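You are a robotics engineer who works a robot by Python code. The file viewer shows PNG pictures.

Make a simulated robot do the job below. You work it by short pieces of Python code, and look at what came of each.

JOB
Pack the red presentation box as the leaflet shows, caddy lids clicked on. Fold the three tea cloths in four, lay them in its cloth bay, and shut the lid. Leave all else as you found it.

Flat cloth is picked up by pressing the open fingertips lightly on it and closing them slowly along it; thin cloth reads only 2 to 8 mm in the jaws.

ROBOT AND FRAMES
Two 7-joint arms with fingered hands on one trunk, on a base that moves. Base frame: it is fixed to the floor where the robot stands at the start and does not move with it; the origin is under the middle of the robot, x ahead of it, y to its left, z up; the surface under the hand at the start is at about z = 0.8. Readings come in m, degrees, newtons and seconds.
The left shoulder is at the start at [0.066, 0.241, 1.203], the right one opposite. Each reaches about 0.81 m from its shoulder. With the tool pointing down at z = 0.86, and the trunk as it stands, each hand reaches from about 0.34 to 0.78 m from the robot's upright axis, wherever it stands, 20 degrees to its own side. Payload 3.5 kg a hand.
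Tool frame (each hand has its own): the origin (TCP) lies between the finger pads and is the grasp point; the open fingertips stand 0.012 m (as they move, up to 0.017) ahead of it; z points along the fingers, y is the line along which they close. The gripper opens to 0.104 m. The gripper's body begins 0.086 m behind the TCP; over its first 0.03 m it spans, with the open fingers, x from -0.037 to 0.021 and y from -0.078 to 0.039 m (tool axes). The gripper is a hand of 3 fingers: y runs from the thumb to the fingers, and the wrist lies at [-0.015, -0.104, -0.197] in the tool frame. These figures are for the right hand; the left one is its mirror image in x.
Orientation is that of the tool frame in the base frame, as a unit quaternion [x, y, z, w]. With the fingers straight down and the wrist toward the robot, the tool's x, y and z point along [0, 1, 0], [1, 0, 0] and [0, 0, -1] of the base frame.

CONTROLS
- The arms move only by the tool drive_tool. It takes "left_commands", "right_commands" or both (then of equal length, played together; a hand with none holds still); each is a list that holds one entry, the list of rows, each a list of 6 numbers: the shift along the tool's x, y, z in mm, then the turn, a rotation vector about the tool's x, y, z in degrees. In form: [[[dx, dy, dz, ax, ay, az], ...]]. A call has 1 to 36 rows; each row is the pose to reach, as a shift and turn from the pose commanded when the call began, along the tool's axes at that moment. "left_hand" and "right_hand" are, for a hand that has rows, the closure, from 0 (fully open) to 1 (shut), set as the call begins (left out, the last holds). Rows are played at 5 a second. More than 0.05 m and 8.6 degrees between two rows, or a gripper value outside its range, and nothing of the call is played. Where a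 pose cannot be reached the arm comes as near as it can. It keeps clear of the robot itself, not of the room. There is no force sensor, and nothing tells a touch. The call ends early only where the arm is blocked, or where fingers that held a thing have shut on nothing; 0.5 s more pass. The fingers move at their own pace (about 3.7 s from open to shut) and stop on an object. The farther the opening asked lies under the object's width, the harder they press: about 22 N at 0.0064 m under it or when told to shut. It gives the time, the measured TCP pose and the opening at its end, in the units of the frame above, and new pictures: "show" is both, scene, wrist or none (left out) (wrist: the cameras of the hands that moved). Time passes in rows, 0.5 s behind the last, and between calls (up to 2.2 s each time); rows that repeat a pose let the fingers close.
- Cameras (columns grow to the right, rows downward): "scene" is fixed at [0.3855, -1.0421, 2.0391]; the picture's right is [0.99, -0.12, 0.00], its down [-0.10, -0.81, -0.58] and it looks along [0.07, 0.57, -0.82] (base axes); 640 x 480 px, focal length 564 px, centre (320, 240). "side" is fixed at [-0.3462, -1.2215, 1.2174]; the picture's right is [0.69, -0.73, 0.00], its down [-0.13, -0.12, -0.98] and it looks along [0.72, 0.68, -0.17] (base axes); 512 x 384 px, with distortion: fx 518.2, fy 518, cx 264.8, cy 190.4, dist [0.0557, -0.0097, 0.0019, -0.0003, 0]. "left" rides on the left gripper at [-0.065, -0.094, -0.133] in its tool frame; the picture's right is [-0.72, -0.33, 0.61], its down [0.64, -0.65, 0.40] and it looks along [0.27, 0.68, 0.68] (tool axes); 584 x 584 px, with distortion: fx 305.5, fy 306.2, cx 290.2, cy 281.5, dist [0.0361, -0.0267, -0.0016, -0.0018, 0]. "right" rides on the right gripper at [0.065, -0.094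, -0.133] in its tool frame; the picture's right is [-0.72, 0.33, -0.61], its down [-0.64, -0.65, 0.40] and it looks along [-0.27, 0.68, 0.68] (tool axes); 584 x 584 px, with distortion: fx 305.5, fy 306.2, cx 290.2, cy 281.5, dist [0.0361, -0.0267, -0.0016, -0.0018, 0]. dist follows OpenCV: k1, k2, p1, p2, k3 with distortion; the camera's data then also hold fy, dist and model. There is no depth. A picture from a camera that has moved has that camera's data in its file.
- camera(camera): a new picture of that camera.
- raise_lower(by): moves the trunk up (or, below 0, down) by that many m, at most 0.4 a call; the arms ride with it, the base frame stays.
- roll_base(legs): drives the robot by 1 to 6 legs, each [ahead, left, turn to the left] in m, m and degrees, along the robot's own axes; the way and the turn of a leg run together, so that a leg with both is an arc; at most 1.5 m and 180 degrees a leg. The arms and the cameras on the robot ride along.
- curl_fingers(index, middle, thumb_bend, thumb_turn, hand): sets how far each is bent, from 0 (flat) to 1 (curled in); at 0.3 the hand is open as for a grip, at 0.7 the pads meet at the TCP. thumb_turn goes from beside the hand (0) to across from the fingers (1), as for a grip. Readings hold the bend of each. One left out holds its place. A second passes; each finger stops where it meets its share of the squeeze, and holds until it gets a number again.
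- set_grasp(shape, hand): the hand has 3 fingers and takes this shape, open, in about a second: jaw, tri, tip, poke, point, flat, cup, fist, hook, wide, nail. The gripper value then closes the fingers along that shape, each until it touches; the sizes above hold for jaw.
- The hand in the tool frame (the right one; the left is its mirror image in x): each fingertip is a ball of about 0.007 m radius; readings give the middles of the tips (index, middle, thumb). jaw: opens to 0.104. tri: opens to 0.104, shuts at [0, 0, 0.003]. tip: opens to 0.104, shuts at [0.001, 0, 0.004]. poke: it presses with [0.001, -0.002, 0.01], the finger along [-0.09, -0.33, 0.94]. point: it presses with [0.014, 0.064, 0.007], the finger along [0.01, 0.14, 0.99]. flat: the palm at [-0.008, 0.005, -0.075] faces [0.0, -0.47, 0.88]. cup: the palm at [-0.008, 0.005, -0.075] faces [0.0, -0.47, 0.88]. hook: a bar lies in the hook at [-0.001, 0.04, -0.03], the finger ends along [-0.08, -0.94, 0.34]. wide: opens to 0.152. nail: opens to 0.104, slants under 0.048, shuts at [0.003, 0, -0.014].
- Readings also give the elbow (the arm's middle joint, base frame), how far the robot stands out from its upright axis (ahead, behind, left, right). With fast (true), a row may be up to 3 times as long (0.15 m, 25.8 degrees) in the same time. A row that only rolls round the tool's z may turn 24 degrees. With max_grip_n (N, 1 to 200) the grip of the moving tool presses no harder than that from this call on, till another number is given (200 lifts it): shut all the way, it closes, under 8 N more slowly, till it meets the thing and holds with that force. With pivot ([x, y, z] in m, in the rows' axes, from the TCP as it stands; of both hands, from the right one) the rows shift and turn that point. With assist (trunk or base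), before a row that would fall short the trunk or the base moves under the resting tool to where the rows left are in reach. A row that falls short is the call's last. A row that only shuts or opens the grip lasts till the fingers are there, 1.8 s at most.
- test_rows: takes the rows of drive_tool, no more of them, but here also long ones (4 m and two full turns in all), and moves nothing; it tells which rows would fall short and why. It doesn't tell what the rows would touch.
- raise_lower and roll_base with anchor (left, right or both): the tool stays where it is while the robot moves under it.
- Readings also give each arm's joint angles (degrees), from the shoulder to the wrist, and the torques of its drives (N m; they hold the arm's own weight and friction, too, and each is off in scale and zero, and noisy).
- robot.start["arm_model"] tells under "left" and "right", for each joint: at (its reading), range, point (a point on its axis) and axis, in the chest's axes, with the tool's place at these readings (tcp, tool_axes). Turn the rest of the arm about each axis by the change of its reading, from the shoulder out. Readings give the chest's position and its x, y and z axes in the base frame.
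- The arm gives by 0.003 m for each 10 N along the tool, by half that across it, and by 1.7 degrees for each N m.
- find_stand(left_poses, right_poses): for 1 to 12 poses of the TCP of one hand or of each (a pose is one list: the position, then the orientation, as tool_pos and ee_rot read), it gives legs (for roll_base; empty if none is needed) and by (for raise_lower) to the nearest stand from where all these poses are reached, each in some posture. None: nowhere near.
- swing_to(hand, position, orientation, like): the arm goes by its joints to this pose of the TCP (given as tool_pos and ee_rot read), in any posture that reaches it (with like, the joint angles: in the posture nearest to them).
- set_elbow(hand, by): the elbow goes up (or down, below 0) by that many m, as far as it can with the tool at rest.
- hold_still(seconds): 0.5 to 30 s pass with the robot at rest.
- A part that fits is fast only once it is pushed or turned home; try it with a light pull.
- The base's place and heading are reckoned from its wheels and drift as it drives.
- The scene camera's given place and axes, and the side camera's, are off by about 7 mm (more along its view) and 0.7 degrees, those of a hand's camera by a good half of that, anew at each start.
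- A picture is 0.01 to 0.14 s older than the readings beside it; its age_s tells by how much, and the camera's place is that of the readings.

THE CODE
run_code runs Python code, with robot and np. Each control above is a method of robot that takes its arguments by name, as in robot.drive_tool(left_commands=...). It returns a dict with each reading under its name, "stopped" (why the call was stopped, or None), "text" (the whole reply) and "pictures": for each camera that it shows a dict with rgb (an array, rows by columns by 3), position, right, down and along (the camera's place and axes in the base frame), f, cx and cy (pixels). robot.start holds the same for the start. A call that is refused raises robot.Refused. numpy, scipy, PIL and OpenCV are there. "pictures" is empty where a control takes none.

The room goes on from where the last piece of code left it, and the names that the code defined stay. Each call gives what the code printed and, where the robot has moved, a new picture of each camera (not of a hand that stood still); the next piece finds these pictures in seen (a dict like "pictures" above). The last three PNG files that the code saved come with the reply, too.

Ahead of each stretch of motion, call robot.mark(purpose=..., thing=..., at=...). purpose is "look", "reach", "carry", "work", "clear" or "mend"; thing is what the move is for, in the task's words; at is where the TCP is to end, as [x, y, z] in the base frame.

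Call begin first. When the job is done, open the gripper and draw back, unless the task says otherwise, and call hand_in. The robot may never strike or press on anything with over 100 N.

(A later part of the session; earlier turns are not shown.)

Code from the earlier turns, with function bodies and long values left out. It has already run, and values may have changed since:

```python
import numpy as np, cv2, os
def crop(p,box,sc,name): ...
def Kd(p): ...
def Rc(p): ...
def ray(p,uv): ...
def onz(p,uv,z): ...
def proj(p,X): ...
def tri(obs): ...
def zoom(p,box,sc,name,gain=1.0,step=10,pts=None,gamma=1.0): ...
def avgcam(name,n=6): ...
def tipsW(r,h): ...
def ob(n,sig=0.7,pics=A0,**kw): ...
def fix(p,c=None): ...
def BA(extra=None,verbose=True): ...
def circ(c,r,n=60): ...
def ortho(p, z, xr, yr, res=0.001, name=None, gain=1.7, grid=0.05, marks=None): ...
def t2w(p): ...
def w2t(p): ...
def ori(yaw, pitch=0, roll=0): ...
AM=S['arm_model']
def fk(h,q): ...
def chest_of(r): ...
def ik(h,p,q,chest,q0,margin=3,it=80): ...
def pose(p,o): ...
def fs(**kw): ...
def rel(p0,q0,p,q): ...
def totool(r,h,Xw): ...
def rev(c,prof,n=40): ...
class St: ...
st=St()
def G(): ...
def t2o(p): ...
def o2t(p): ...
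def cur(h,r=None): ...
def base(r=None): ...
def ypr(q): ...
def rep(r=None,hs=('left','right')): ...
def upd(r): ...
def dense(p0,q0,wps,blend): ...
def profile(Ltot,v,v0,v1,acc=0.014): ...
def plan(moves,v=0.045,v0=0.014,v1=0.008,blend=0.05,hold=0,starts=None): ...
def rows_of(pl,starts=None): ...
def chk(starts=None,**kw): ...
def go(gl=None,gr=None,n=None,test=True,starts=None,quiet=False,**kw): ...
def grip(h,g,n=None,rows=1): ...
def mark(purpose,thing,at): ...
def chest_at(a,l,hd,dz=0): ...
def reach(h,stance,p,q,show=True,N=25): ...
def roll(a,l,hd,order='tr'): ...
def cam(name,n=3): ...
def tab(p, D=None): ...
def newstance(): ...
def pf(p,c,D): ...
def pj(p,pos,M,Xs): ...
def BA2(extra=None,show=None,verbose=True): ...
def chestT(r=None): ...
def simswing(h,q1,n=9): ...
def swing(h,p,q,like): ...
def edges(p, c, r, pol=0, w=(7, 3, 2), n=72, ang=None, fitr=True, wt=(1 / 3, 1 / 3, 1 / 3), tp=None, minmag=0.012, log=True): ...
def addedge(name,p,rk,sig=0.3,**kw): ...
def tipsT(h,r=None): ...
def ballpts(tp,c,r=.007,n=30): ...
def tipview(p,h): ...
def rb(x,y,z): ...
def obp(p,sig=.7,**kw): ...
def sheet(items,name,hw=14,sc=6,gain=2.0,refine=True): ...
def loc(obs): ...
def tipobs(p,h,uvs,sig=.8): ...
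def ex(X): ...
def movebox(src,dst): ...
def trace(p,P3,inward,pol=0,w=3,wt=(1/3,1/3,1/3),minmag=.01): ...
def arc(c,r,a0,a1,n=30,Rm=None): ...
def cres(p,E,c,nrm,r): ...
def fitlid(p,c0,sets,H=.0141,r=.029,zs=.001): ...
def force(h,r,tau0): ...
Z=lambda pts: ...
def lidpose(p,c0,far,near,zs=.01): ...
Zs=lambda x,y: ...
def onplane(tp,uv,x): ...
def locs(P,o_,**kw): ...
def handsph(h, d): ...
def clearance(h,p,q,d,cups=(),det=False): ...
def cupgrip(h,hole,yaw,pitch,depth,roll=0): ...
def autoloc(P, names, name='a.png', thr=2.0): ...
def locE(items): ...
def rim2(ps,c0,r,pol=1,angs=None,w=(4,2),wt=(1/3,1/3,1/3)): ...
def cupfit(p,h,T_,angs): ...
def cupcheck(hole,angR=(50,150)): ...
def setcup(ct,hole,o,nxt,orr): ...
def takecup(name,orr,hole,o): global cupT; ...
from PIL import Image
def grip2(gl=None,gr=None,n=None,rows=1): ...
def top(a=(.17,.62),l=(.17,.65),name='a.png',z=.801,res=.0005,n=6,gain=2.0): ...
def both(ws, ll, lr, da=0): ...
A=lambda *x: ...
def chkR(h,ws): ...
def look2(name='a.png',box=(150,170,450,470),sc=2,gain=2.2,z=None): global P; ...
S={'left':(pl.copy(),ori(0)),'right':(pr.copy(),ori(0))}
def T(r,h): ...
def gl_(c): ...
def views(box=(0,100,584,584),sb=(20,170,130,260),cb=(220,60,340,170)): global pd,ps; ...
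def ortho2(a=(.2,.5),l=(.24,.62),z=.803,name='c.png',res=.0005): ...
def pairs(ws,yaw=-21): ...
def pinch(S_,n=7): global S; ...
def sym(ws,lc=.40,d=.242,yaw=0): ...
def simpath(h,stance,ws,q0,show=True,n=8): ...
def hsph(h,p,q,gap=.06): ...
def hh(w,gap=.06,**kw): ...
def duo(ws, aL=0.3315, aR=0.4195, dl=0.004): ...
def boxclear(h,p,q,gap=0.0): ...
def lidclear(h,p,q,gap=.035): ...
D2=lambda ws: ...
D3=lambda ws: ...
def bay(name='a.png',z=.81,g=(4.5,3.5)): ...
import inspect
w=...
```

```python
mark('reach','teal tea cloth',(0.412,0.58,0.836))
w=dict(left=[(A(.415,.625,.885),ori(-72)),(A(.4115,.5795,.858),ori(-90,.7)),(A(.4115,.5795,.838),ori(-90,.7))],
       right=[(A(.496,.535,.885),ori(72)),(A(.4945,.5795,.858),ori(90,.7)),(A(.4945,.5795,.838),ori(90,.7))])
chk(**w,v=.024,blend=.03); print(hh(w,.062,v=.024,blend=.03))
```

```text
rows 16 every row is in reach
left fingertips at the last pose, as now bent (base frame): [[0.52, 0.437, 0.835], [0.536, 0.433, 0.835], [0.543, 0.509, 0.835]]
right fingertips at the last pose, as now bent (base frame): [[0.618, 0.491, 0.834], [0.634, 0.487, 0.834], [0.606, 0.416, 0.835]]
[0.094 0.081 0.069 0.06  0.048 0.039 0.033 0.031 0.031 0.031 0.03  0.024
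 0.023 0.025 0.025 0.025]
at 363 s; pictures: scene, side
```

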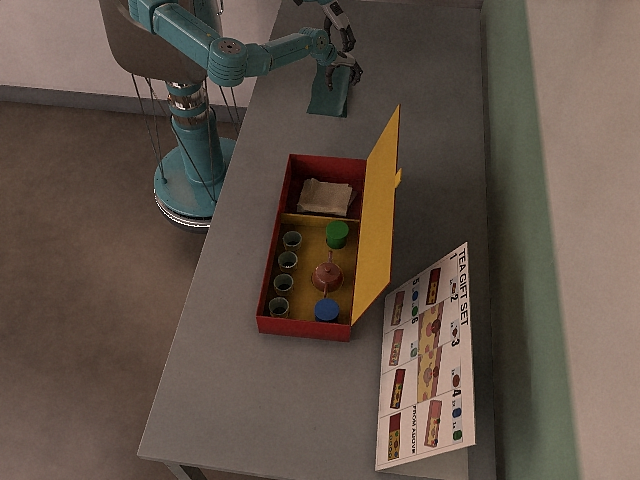

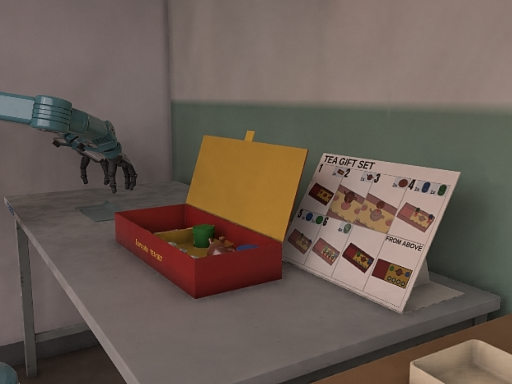

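```python
go(**w,v=.024,blend=.03,gl=.40,gr=.40,n=7)
look2(box=(100,150,480,530),sc=1.8,z=.805)
ortho2(a=(.34,.56),l=(.42,.74))
for h in('left','right'): print(tipsT(h).round(4))
```

```text
t 366.5 stopped None base [-0.078  0.616  0.63 ] chest z 1.2083
  left [0.4118 0.5785 0.8387] [-90.    1.2   0. ] gap 0.0607 q [79.8, 14.0, -96.5, 72.0, 103.3, -43.8, -44.1] elb [0.27 0.9  1.11]
  right [0.4939 0.5798 0.8379] [89.8  0.5  0.1] gap 0.0607 q [76.6, 12.5, -83.8, 46.6, 109.5, -59.0, -68.2] elb [0.27 0.34 1.1 ]
[[0.4053 0.541  0.8356]
 [0.4228 0.5399 0.8357]
 [0.4118 0.6176 0.8344]]
[[0.4877 0.6183 0.834 ]
 [0.5047 0.6178 0.8357]
 [0.494  0.5404 0.8346]]
at 367 s; pictures: scene, right, left, side, a.png, c.png
```

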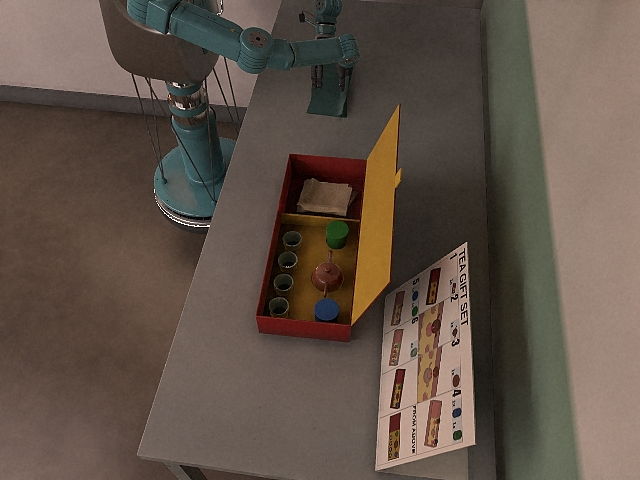

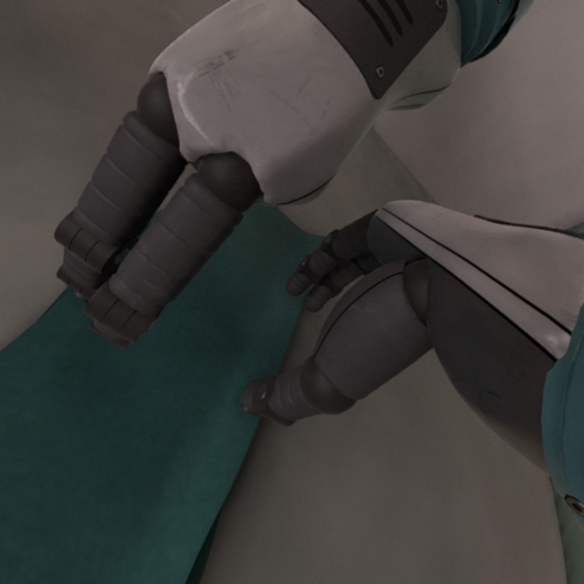

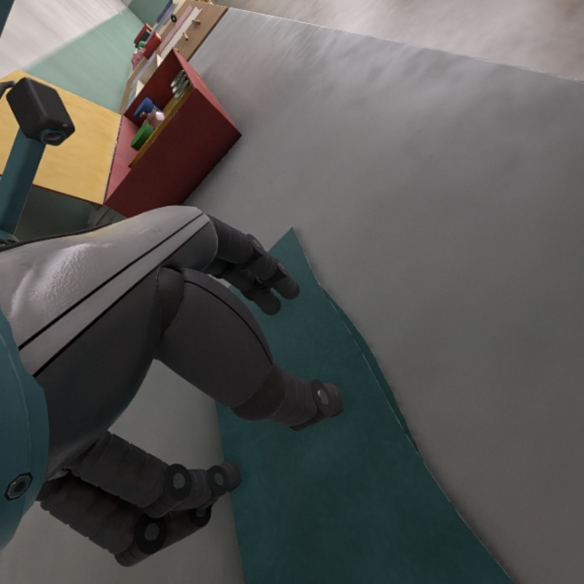

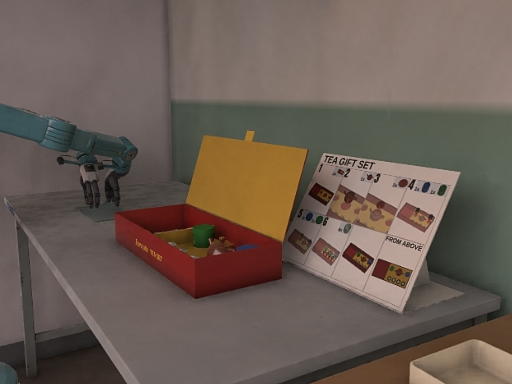

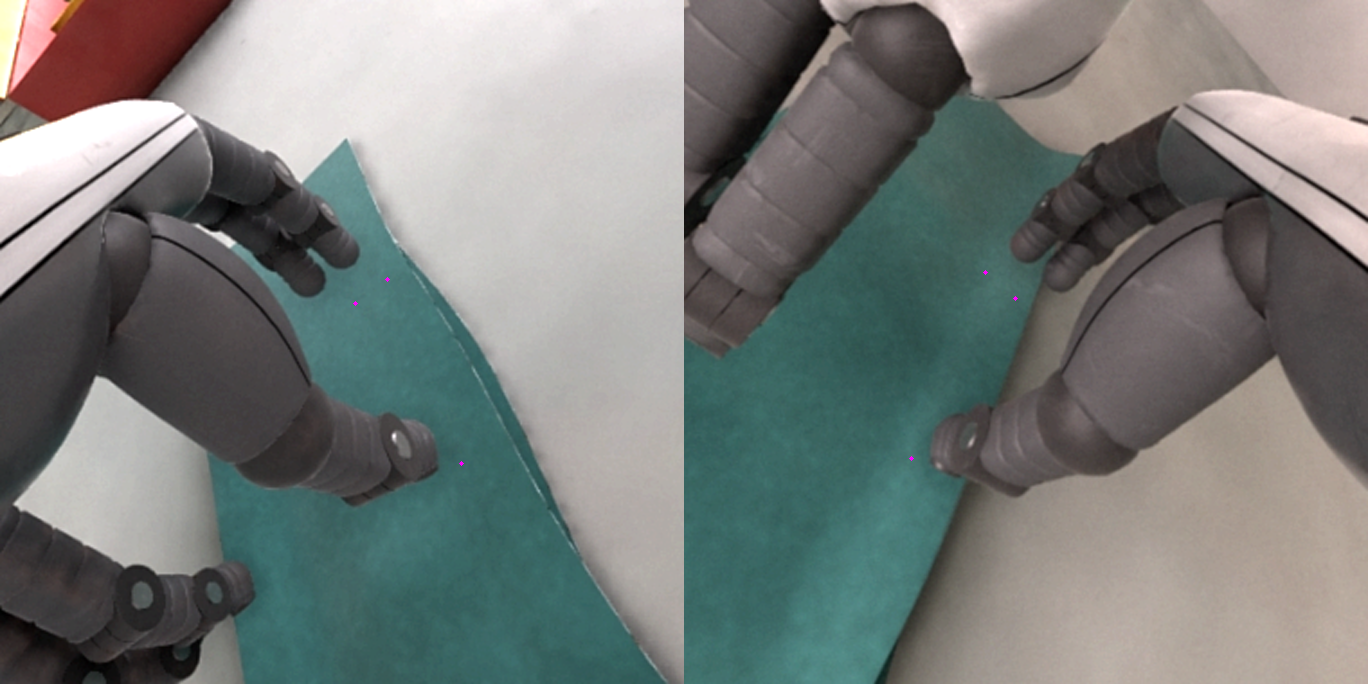

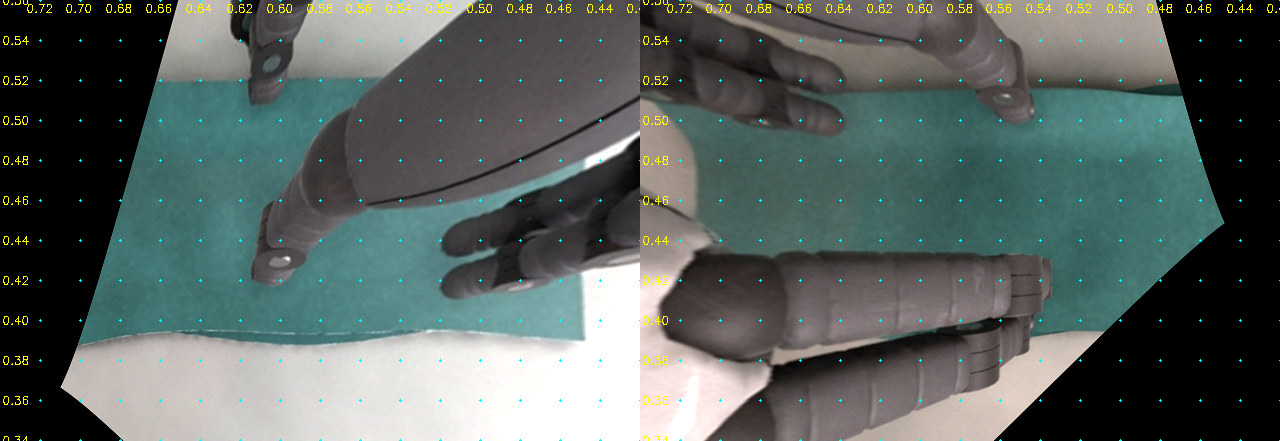

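```python
mark('work','teal tea cloth',(0.4115,0.5795,0.8105))
pinch(dict(left=(A(.4115,.5795,.8105),ori(-90,.7)),right=(A(.4945,.5795,.8105),ori(90,.7))))
look2(box=(130,180,470,520),sc=2,gain=2.8)
pd=cam('side',4); ps=cam('scene',4)
i1=zoom(pd,(50,160,150,240),9,None,gain=1.8); i2=zoom(ps,(285,40,375,130),8,None,gain=2.0); H=max(len(i1),len(i2))
Image.fromarray(np.hstack([np.pad(i,((0,H-len(i)),(0,0),(0,0))) for i in(i1,i2)])).save('b.png')
```

```text
t 367.8 stopped None base [-0.078  0.616  0.63 ] chest z 1.2085
  left [0.4114 0.5797 0.8127] [-90.    0.7  -0. ] gap 0.0611 q [77.5, 12.5, -97.8, 68.1, 104.3, -42.2, -47.5] elb [0.27 0.9  1.1 ]
  right [0.4948 0.5798 0.8131] [90.3  0.7 -0. ] gap 0.0611 q [74.0, 9.2, -82.3, 39.1, 110.0, -59.3, -74.4] elb [0.27 0.36 1.09]
left [0.8087, 0.8094, 0.8087] [0.4 1.  2.7]
right [0.8094, 0.8111, 0.8095] [ 0.4 -0.6  5.1]
t 371.2 stopped None base [-0.078  0.616  0.63 ] chest z 1.2084
  left [0.4117 0.58   0.8135] [-90.    0.6   0.1] gap 0.0 q [77.6, 12.5, -97.9, 68.3, 104.1, -42.2, -47.3] elb [0.27 0.9  1.1 ]
  right [0.4949 0.5795 0.8145] [90.4  0.8 -0.1] gap 0.0 q [74.1, 9.4, -82.3, 39.5, 110.0, -59.2, -74.2] elb [0.27 0.36 1.09]
  tips [[-0.0064, 0.0017, 0.0042], [0.0106, 0.0035, 0.0033], [0.0007, -0.0141, 0.0035]] [0.71, 0.71, 0.69, 1.0]
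  tips [[0.006, 0.0038, 0.0045], [-0.0111, 0.0032, 0.0051], [0.0013, -0.0146, 0.0043]] [0.7, 0.71, 0.69, 1.0]
at 371 s; pictures: scene, right, left, side, a.png, b.png
```

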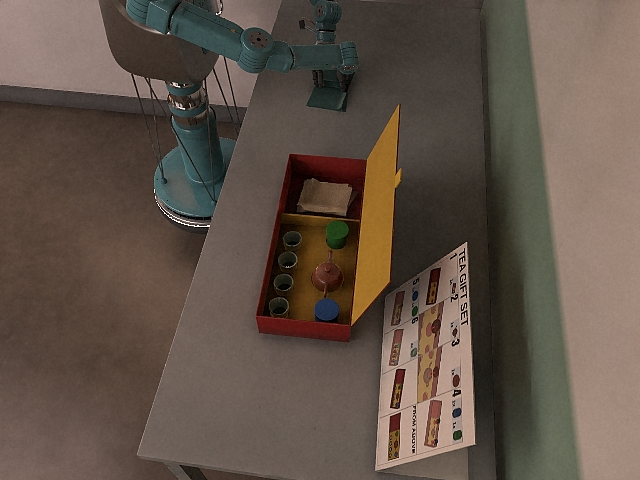

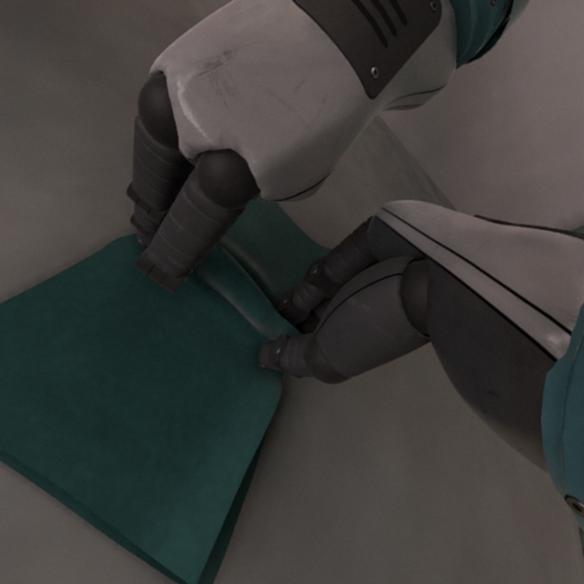

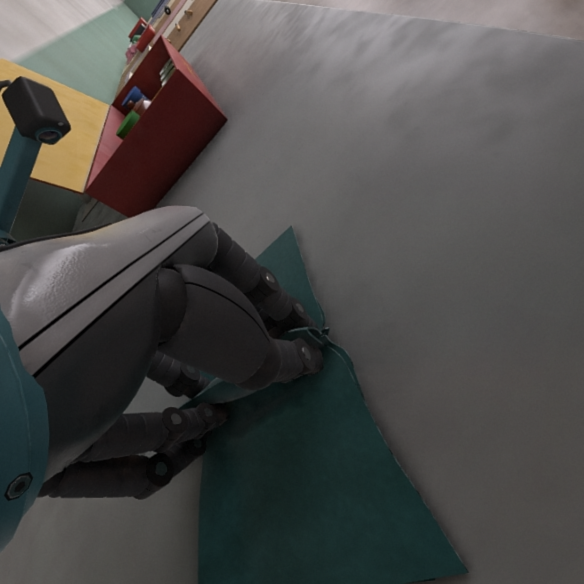

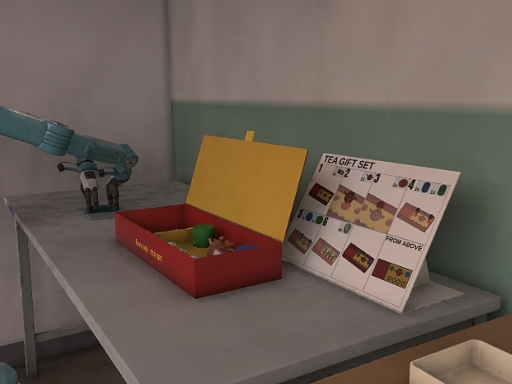

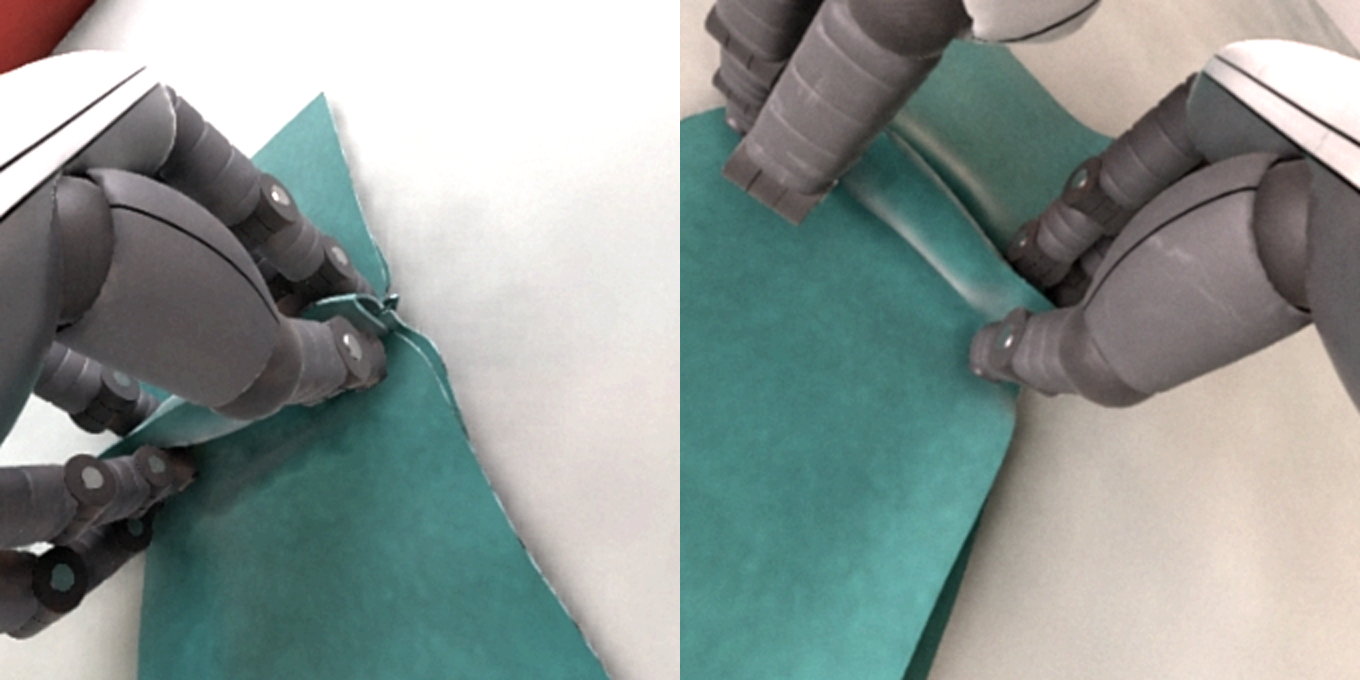

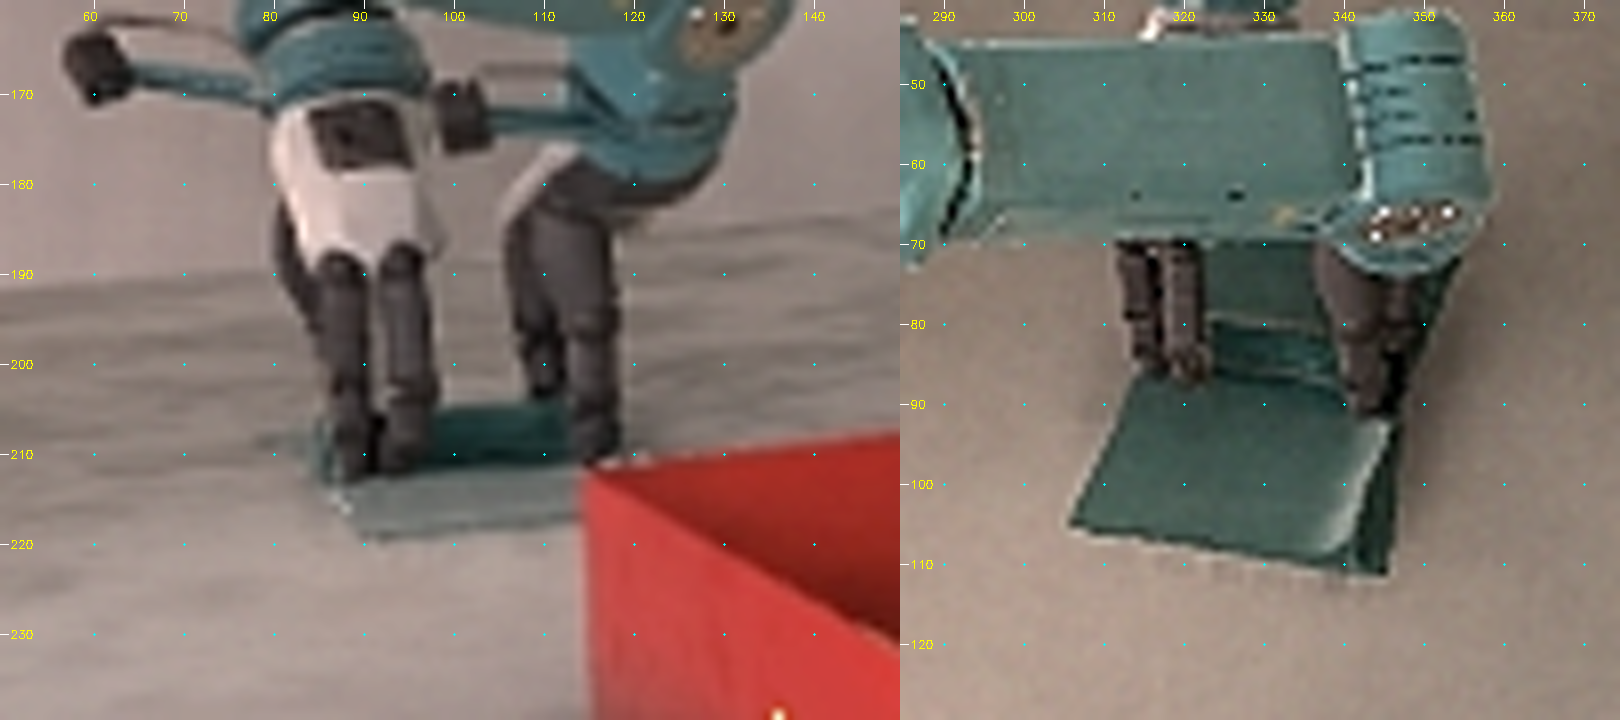

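```python
w=duo([(0,.5795,.87)],aL=.4095,aR=.4925,dl=0)
go(starts=S,**w,v=.02,v0=.008,v1=.010,n=14)
for h in('left','right'): print(st.r[h+'_fingertips'])
def sv(sb=(50,150,150,240),cb=(285,30,375,130)):
    global pd,ps
    pd=cam('side',4); ps=cam('scene',4)
    i1=zoom(pd,sb,8,None,gain=1.8); i2=zoom(ps,cb,8,None,gain=2.0); H=max(len(i1),len(i2))
    Image.fromarray(np.hstack([np.pad(i,((0,H-len(i)),(0,0),(0,0))) for i in(i1,i2)])).save('b.png')
look2(box=(130,180,530,580),sc=1.8,gain=2.8); sv()
```

```text
t 372.8 stopped None base [-0.078  0.616  0.63 ] chest z 1.2071
  left [0.409  0.5798 0.8699] [-90.    0.1   0. ] gap 0.0 q [85.3, 15.3, -98.7, 76.8, 104.5, -44.5, -39.3] elb [0.28 0.91 1.14]
  right [0.4924 0.5789 0.8701] [90.4  0.4 -0.1] gap 0.0 q [80.5, 15.5, -85.7, 53.2, 110.5, -59.6, -63.7] elb [0.28 0.33 1.12]
[[-0.0102, -0.0014, 0.0031], [0.0118, 0.0011, 0.0043], [0.0024, -0.0118, 0.0031]]
[[0.0076, 0.0025, 0.0037], [-0.0098, 0.0041, 0.0054], [0.0008, -0.0144, 0.0038]]
at 373 s; pictures: scene, right, left, side, a.png, b.png
```

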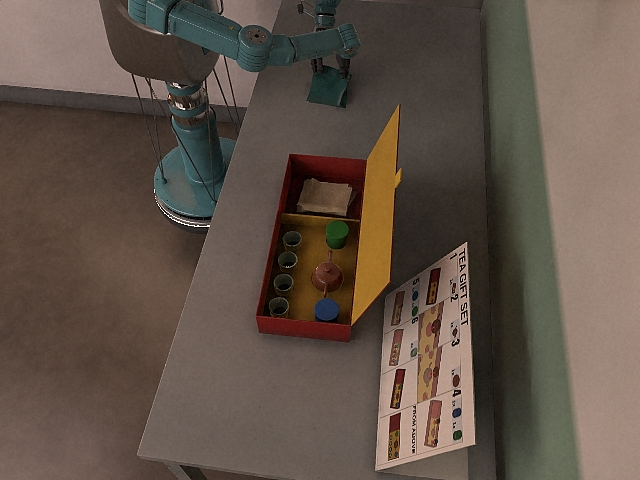

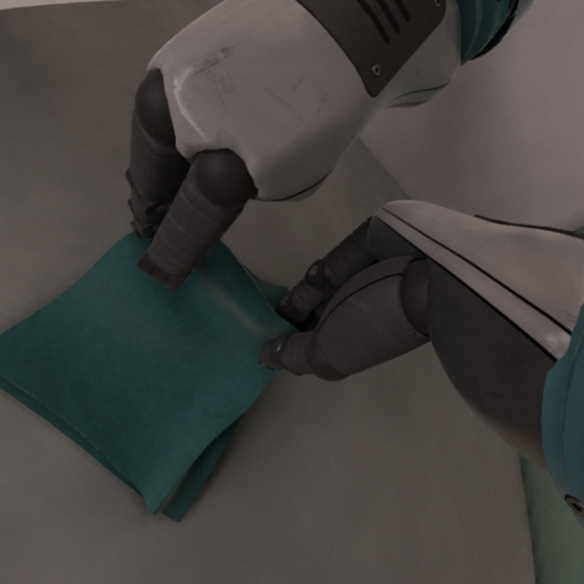

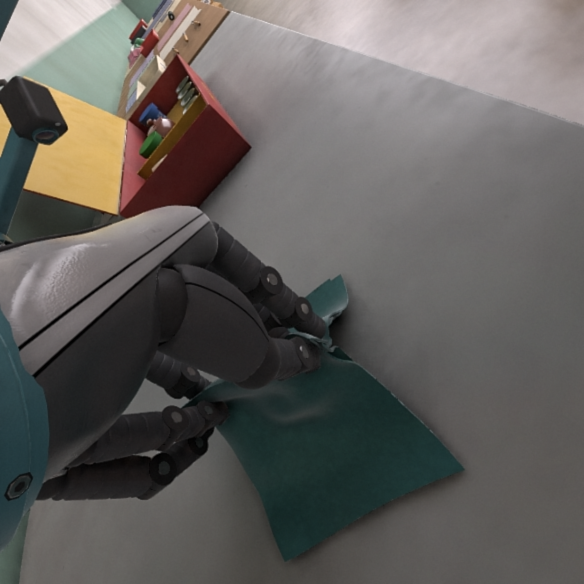

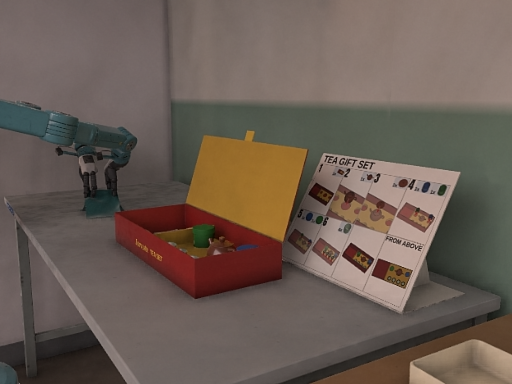

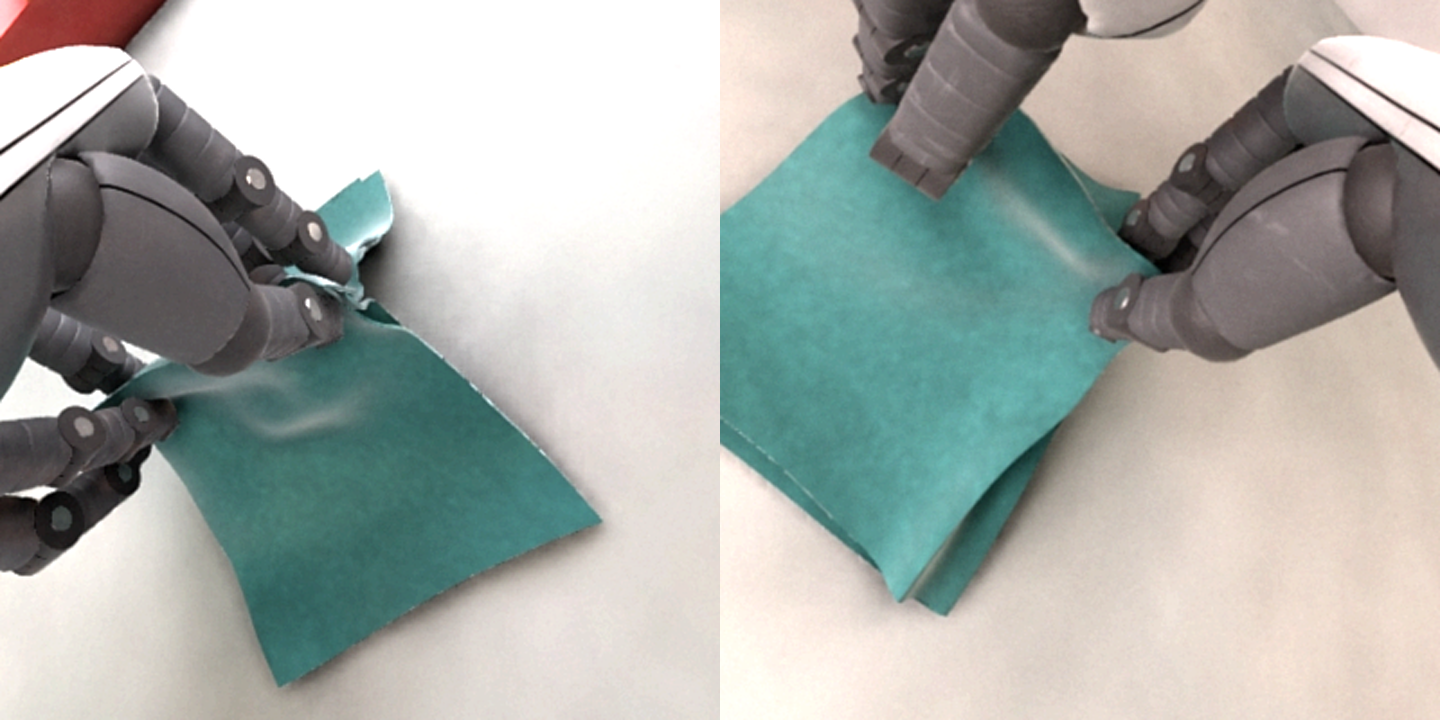

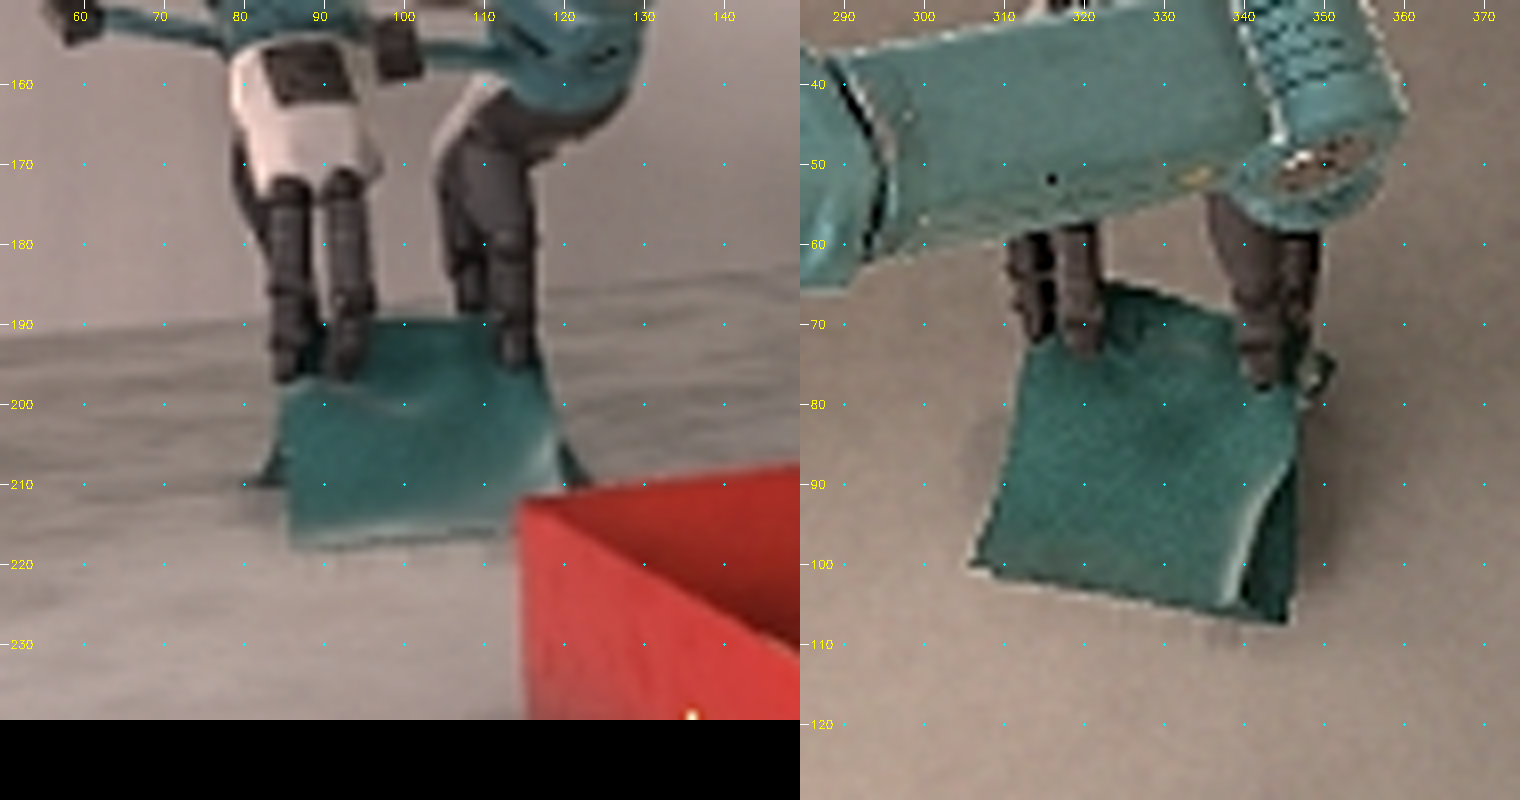

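```python
print(AM['right']['range'])
qL=st.r['left_joint angles']; qR=st.r['right_joint angles']
W=duo([(0,.24,.968),(0,.195,.962),(0,.15,.950),(0,.118,.92),(0,.090,.893),(0,.057,.87)],aL=.4485,aR=.532,dl=0)
for lb in (.215,.245,.275):
    print(lb); oL=simpath('left',(-.022,lb,.6),W['left'],qL); oR=simpath('right',(-.022,lb,.6),W['right'],qR)
```

```text
[[-66.0, 170.0], [-23.0, 147.0], [-147.0, 147.0], [2.0, 144.0], [-164.0, 164.0], [-115.0, 115.0], [-172.0, 172.0]]
0.215
  l [0.448 0.24  0.968] [-90.   0.   0.] err 0.0 [ 96.  29. -96.  94. 108. -51. -34.] elb [0.32 0.58 1.2 ]
  l [0.448 0.195 0.962] [-90.   0.   0.] err 0.0 [ 96.  22. -96.  89. 107. -50. -30.] elb [0.33 0.54 1.19]
  l [0.448 0.15  0.95 ] [-90.   0.   0.] err 0.0001 [ 95.  14. -97.  83. 105. -48. -28.] elb [0.34 0.5  1.19]
  l [0.448 0.118 0.92 ] [-90.   0.   0.] err 0.0001 [ 92.   7. -99.  77. 104. -46. -29.] elb [0.34 0.47 1.17]
  l [0.448 0.09  0.893] [-90.   0.   0.] err 0.0001 [ 88.   1. -99.  69. 103. -44. -30.] elb [0.34 0.44 1.15]
  l [0.448 0.057 0.87 ] [-90.   0.   0.] err 0.0001 [ 85.  -6. -99.  59. 103. -44. -34.] elb [0.33 0.4  1.13]
  r [0.532 0.24  0.968] [90.  0.  0.] err 0.0 [ 91.  12. -86.  62. 110. -62. -47.] elb [ 0.35 -0.06  1.17]
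  r [0.532 0.195 0.962] [90.  0.  0.] err 0.0 [ 90.  20. -86.  67. 110. -63. -49.] elb [ 0.34 -0.1   1.17]
  r [0.532 0.15  0.95 ] [90.  0.  0.] err 0.0 [ 88.  26. -85.  70. 111. -63. -53.] elb [ 0.33 -0.13  1.16]
  r [0.532 0.118 0.92 ] [90.  0.  0.] err 0.0 [ 85.  29. -85.  69. 111. -63. -58.] elb [ 0.32 -0.15  1.15]
  r [0.532 0.09  0.893] [90.  0.  0.] err 0.0 [ 82.  32. -85.  68. 112. -62. -64.] elb [ 0.31 -0.16  1.13]
  r [0.532 0.057 0.87 ] [90.  0.  0.] err 0.0 [ 79.  34. -84.  65. 113. -63. -70.] elb [ 0.3  -0.17  1.12]
0.245
  l [0.448 0.24  0.968] [-90.   0.   0.] err 0.0 [ 96.  24. -96.  91. 107. -50. -31.] elb [0.33 0.59 1.2 ]
  l [0.448 0.195 0.962] [-90.   0.   0.] err 0.0001 [ 96.  16. -97.  86. 106. -49. -28.] elb [0.34 0.55 1.19]
  l [0.448 0.15  0.95 ] [-90.   0.   0.] err 0.0001 [ 95.   8. -97.  79. 105. -48. -27.] elb [0.34 0.5  1.19]
  l [0.448 0.118 0.92 ] [-90.   0.   0.] err 0.0001 [ 91.   2. -98.  71. 104. -46. -28.] elb [0.34 0.47 1.17]
  l [0.448 0.09  0.893] [-90.   0.   0.] err 0.0001 [ 88.  -5. -99.  63. 104. -45. -31.] elb [0.33 0.44 1.15]
  l [0.448 0.057 0.87 ] [-90.   0.   0.] err 0.0002 [ 84. -13. -99.  50. 105. -45. -37.] elb [0.32 0.39 1.13]
  r [0.532 0.24  0.968] [90.  0.  0.] err 0.0 [ 91.  17. -86.  66. 110. -63. -48.] elb [ 0.34 -0.05  1.17]
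  r [0.532 0.195 0.962] [90.  0.  0.] err 0.0 [ 90.  24. -85.  69. 111. -64. -51.] elb [ 0.33 -0.09  1.17]
  r [0.532 0.15  0.95 ] [90.  0.  0.] err 0.0 [ 88.  30. -85.  71. 112. -65. -56.] elb [ 0.32 -0.12  1.16]
  r [0.532 0.118 0.92 ] [90.  0.  0.] err 0.0 [ 85.  33. -85.  70. 112. -64. -61.] elb [ 0.31 -0.13  1.15]
  r [0.532 0.09  0.893] [90.  0.  0.] err 0.0 [ 81.  35. -84.  68. 113. -64. -67.] elb [ 0.3  -0.14  1.13]
  r [0.532 0.057 0.87 ] [90.  0.  0.] err 0.0 [ 79.  37. -84.  64. 115. -65. -73.] elb [ 0.29 -0.15  1.12]
0.275
  l [0.448 0.24  0.968] [-90.   0.   0.] err 0.0 [ 97.  19. -96.  88. 107. -50. -29.] elb [0.33 0.59 1.2 ]
  l [0.448 0.195 0.962] [-90.   0.   0.] err 0.0001 [ 96.  11. -97.  82. 106. -49. -27.] elb [0.34 0.55 1.19]
  l [0.448 0.15  0.95 ] [-90.   0.   0.] err 0.0001 [ 94.   3. -97.  73. 105. -48. -27.] elb [0.34 0.5  1.18]
  l [0.448 0.118 0.92 ] [-90.   0.   0.] err 0.0001 [ 91.  -4. -98.  64. 105. -47. -29.] elb [0.34 0.47 1.17]
  l [0.448 0.09  0.893] [-90.   0.   0.] err 0.0001 [ 87. -11. -98.  54. 105. -46. -34.] elb [0.33 0.43 1.15]
  l [0.448 0.057 0.87 ] [-90.   0.   0.] err 0.0025 [ 79. -20. -90.  40.  97. -50. -39.] elb [0.3  0.39 1.12]
  r [0.532 0.24  0.968] [90.  0.  0.] err 0.0 [ 90.  22. -85.  68. 111. -64. -50.] elb [ 0.34 -0.05  1.17]
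  r [0.532 0.195 0.962] [90.  0.  0.] err 0.0 [ 89.  28. -85.  71. 112. -65. -54.] elb [ 0.32 -0.08  1.17]
  r [0.532 0.15  0.95 ] [90.  0.  0.] err 0.0 [ 87.  34. -84.  72. 113. -66. -59.] elb [ 0.31 -0.1   1.16]
  r [0.532 0.118 0.92 ] [90.  0.  0.] err 0.0 [ 84.  36. -84.  70. 114. -66. -65.] elb [ 0.3  -0.12  1.15]
  r [0.532 0.09  0.893] [90.  0.  0.] err 0.0 [ 81.  38. -83.  67. 115. -66. -71.] elb [ 0.29 -0.13  1.14]
  r [0.532 0.057 0.87 ] [90.  0.  0.] err 0.0 [ 78.  39. -83.  63. 116. -67. -77.] elb [ 0.29 -0.13  1.13]
at 373 s; pictures: none, as the robot has not moved
```

```python
mark('carry','teal tea cloth',(0.393,0.616,0.972))
w=duo([(.006,.588,.925),(0,.616,.972)],aL=.393,aR=.476,dl=0)
chk(**w,v=.028)
go(**w,v=.028,v0=.012,v1=.008)
for h in('left','right'): print(st.r[h+'_fingertips'])
look2(box=(130,180,530,580),sc=1.8,gain=2.8); sv(sb=(30,130,130,230),cb=(275,10,365,110))
```

```text
rows 6 every row is in reach
left fingertips at the last pose, as now bent (base frame): [[0.515, 0.515, 0.969], [0.535, 0.508, 0.968], [0.53, 0.523, 0.969]]
right fingertips at the last pose, as now bent (base frame): [[0.6, 0.498, 0.968], [0.617, 0.495, 0.967], [0.602, 0.48, 0.968]]
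t 374.6 stopped None base [-0.078  0.616  0.63 ] chest z 1.2074
  left [0.393  0.6158 0.972 ] [-90.   -0.3   0.2] gap 0.0 q [96.4, 25.1, -95.3, 91.9, 106.8, -51.4, -30.9] elb [0.27 0.96 1.2 ]
  right [0.4763 0.617  0.9718] [90.  -0.2 -0.1] gap 0.0 q [91.0, 16.2, -85.9, 64.9, 109.7, -62.6, -47.4] elb [0.29 0.32 1.18]
[[-0.0102, -0.0014, 0.0031], [0.0118, 0.0011, 0.0043], [0.0024, -0.0118, 0.0031]]
[[0.0071, 0.002, 0.0042], [-0.0098, 0.0041, 0.0054], [0.0008, -0.0144, 0.0038]]
at 376 s; pictures: scene, right, left, side, a.png, b.png
```

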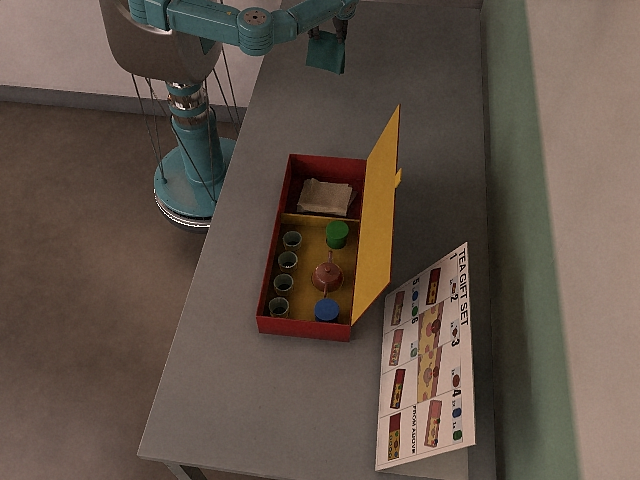

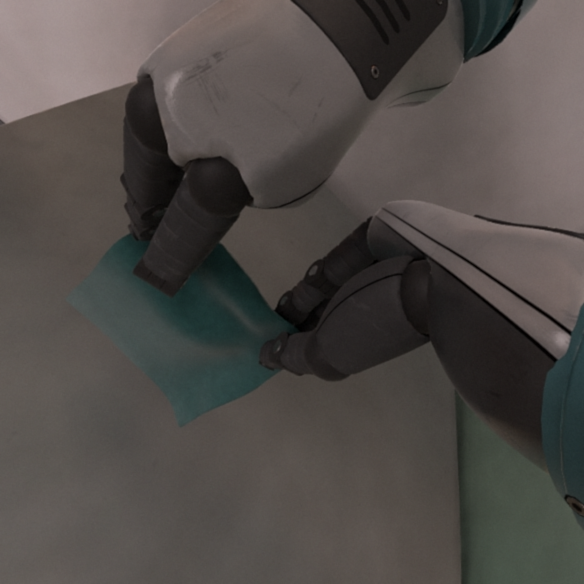

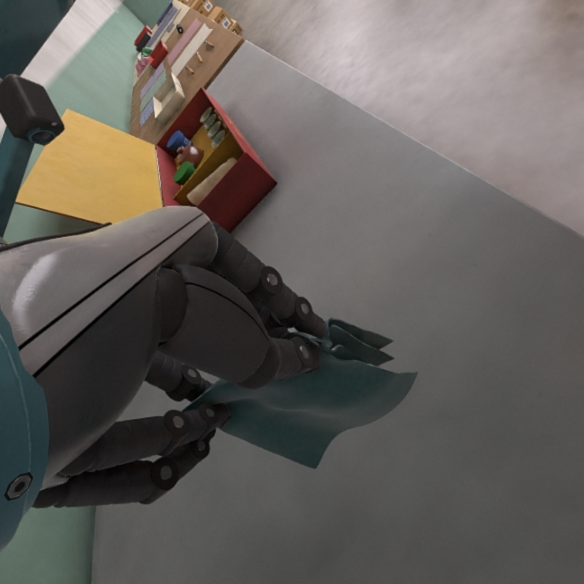

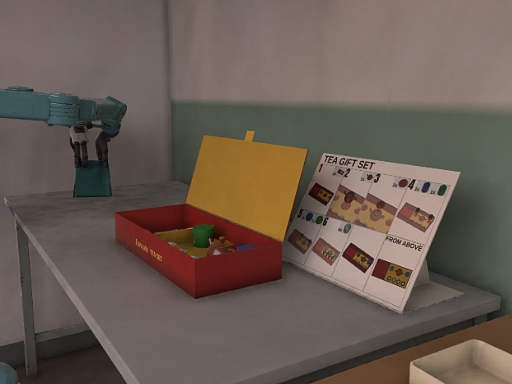

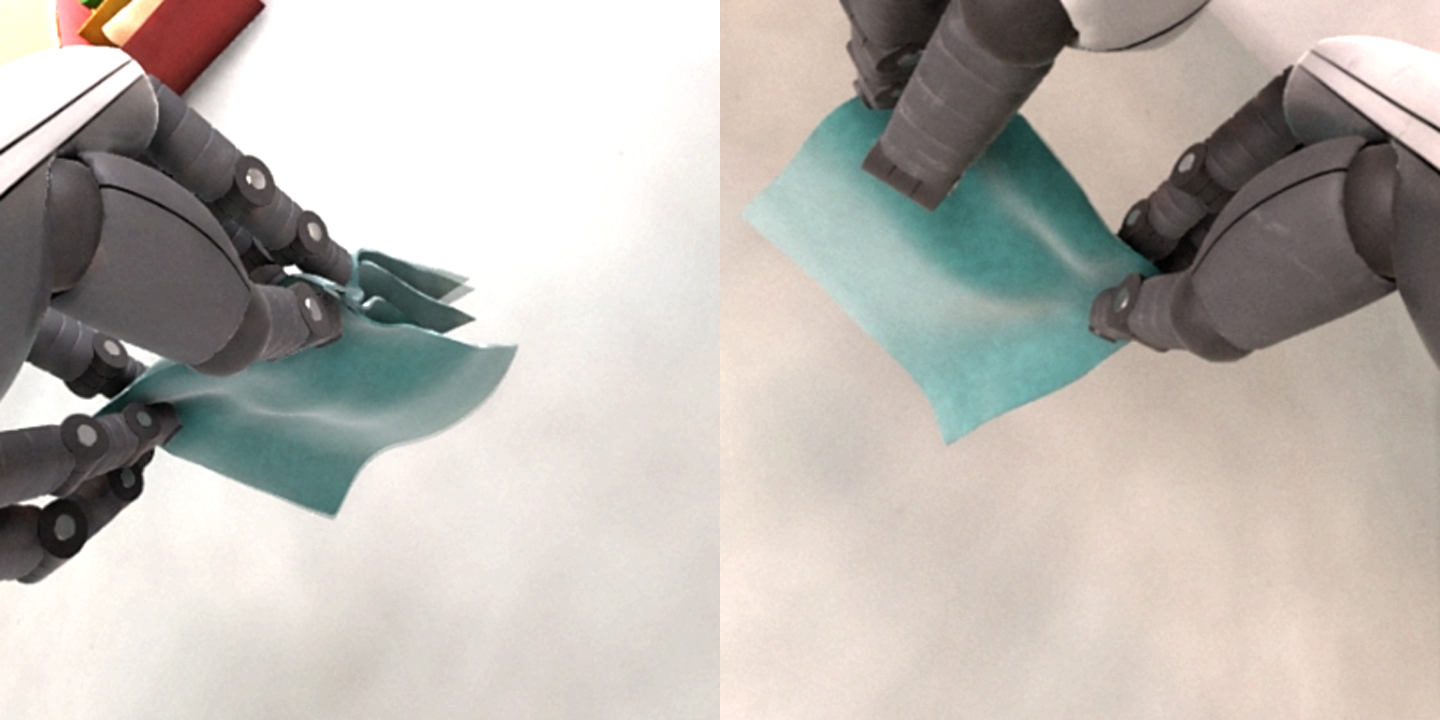

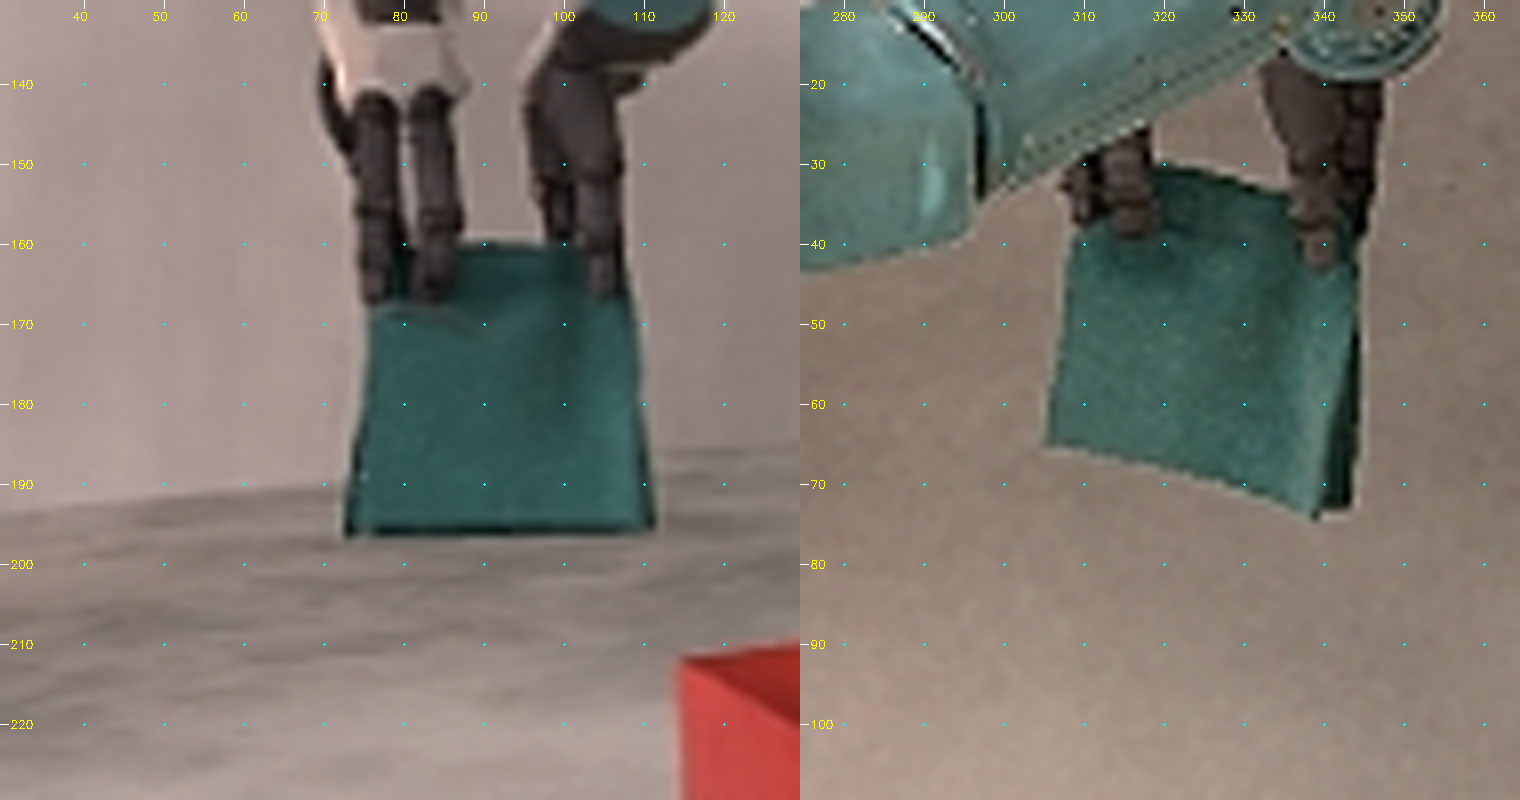

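```python
mark('carry','teal tea cloth',(0.449,0.24,0.972))
roll(-.022,.24,.63); newstance()
P={k:cam(k,4) for k in('left','right')}
o=sheet([(P[k],n) for k in('left','right') for n in('FL','FR','BL','BR','LL','LR','TL','TR')],'c.png'); print(o)
```

```text
[[0.0523, -0.3764, 0.0]]
t 378.6 stopped None base [-0.019  0.236  0.93 ] chest z 1.2074
  left [0.4487 0.2367 0.972 ] [-89.9  -0.4   0.1] gap 0.0 q [96.4, 25.1, -95.3, 91.8, 106.9, -51.4, -30.9] elb [0.32 0.58 1.2 ]
  right [0.532  0.238  0.9715] [90.1 -0.2 -0.1] gap 0.0 q [91.0, 16.2, -85.9, 64.9, 109.7, -62.6, -47.4] elb [ 0.34 -0.06  1.18]
{('left', 'FL'): array([392.37382484, 268.80759893]), ('left', 'FR'): array([241.77921309, 106.3193666 ]), ('left', 'BL'): array([225.36927044, 403.69705368]), ('left', 'BR'): array([178.32772239, 184.89956365]), ('left', 'LR'): array([ 46.13154203, 143.99611442]), ('right', 'FR'): array([339.1044347 , 242.30438534]), ('right', 'BL'): array([260.35844139, 479.84768245])}
at 381 s; pictures: scene, right, left, side, c.png
```

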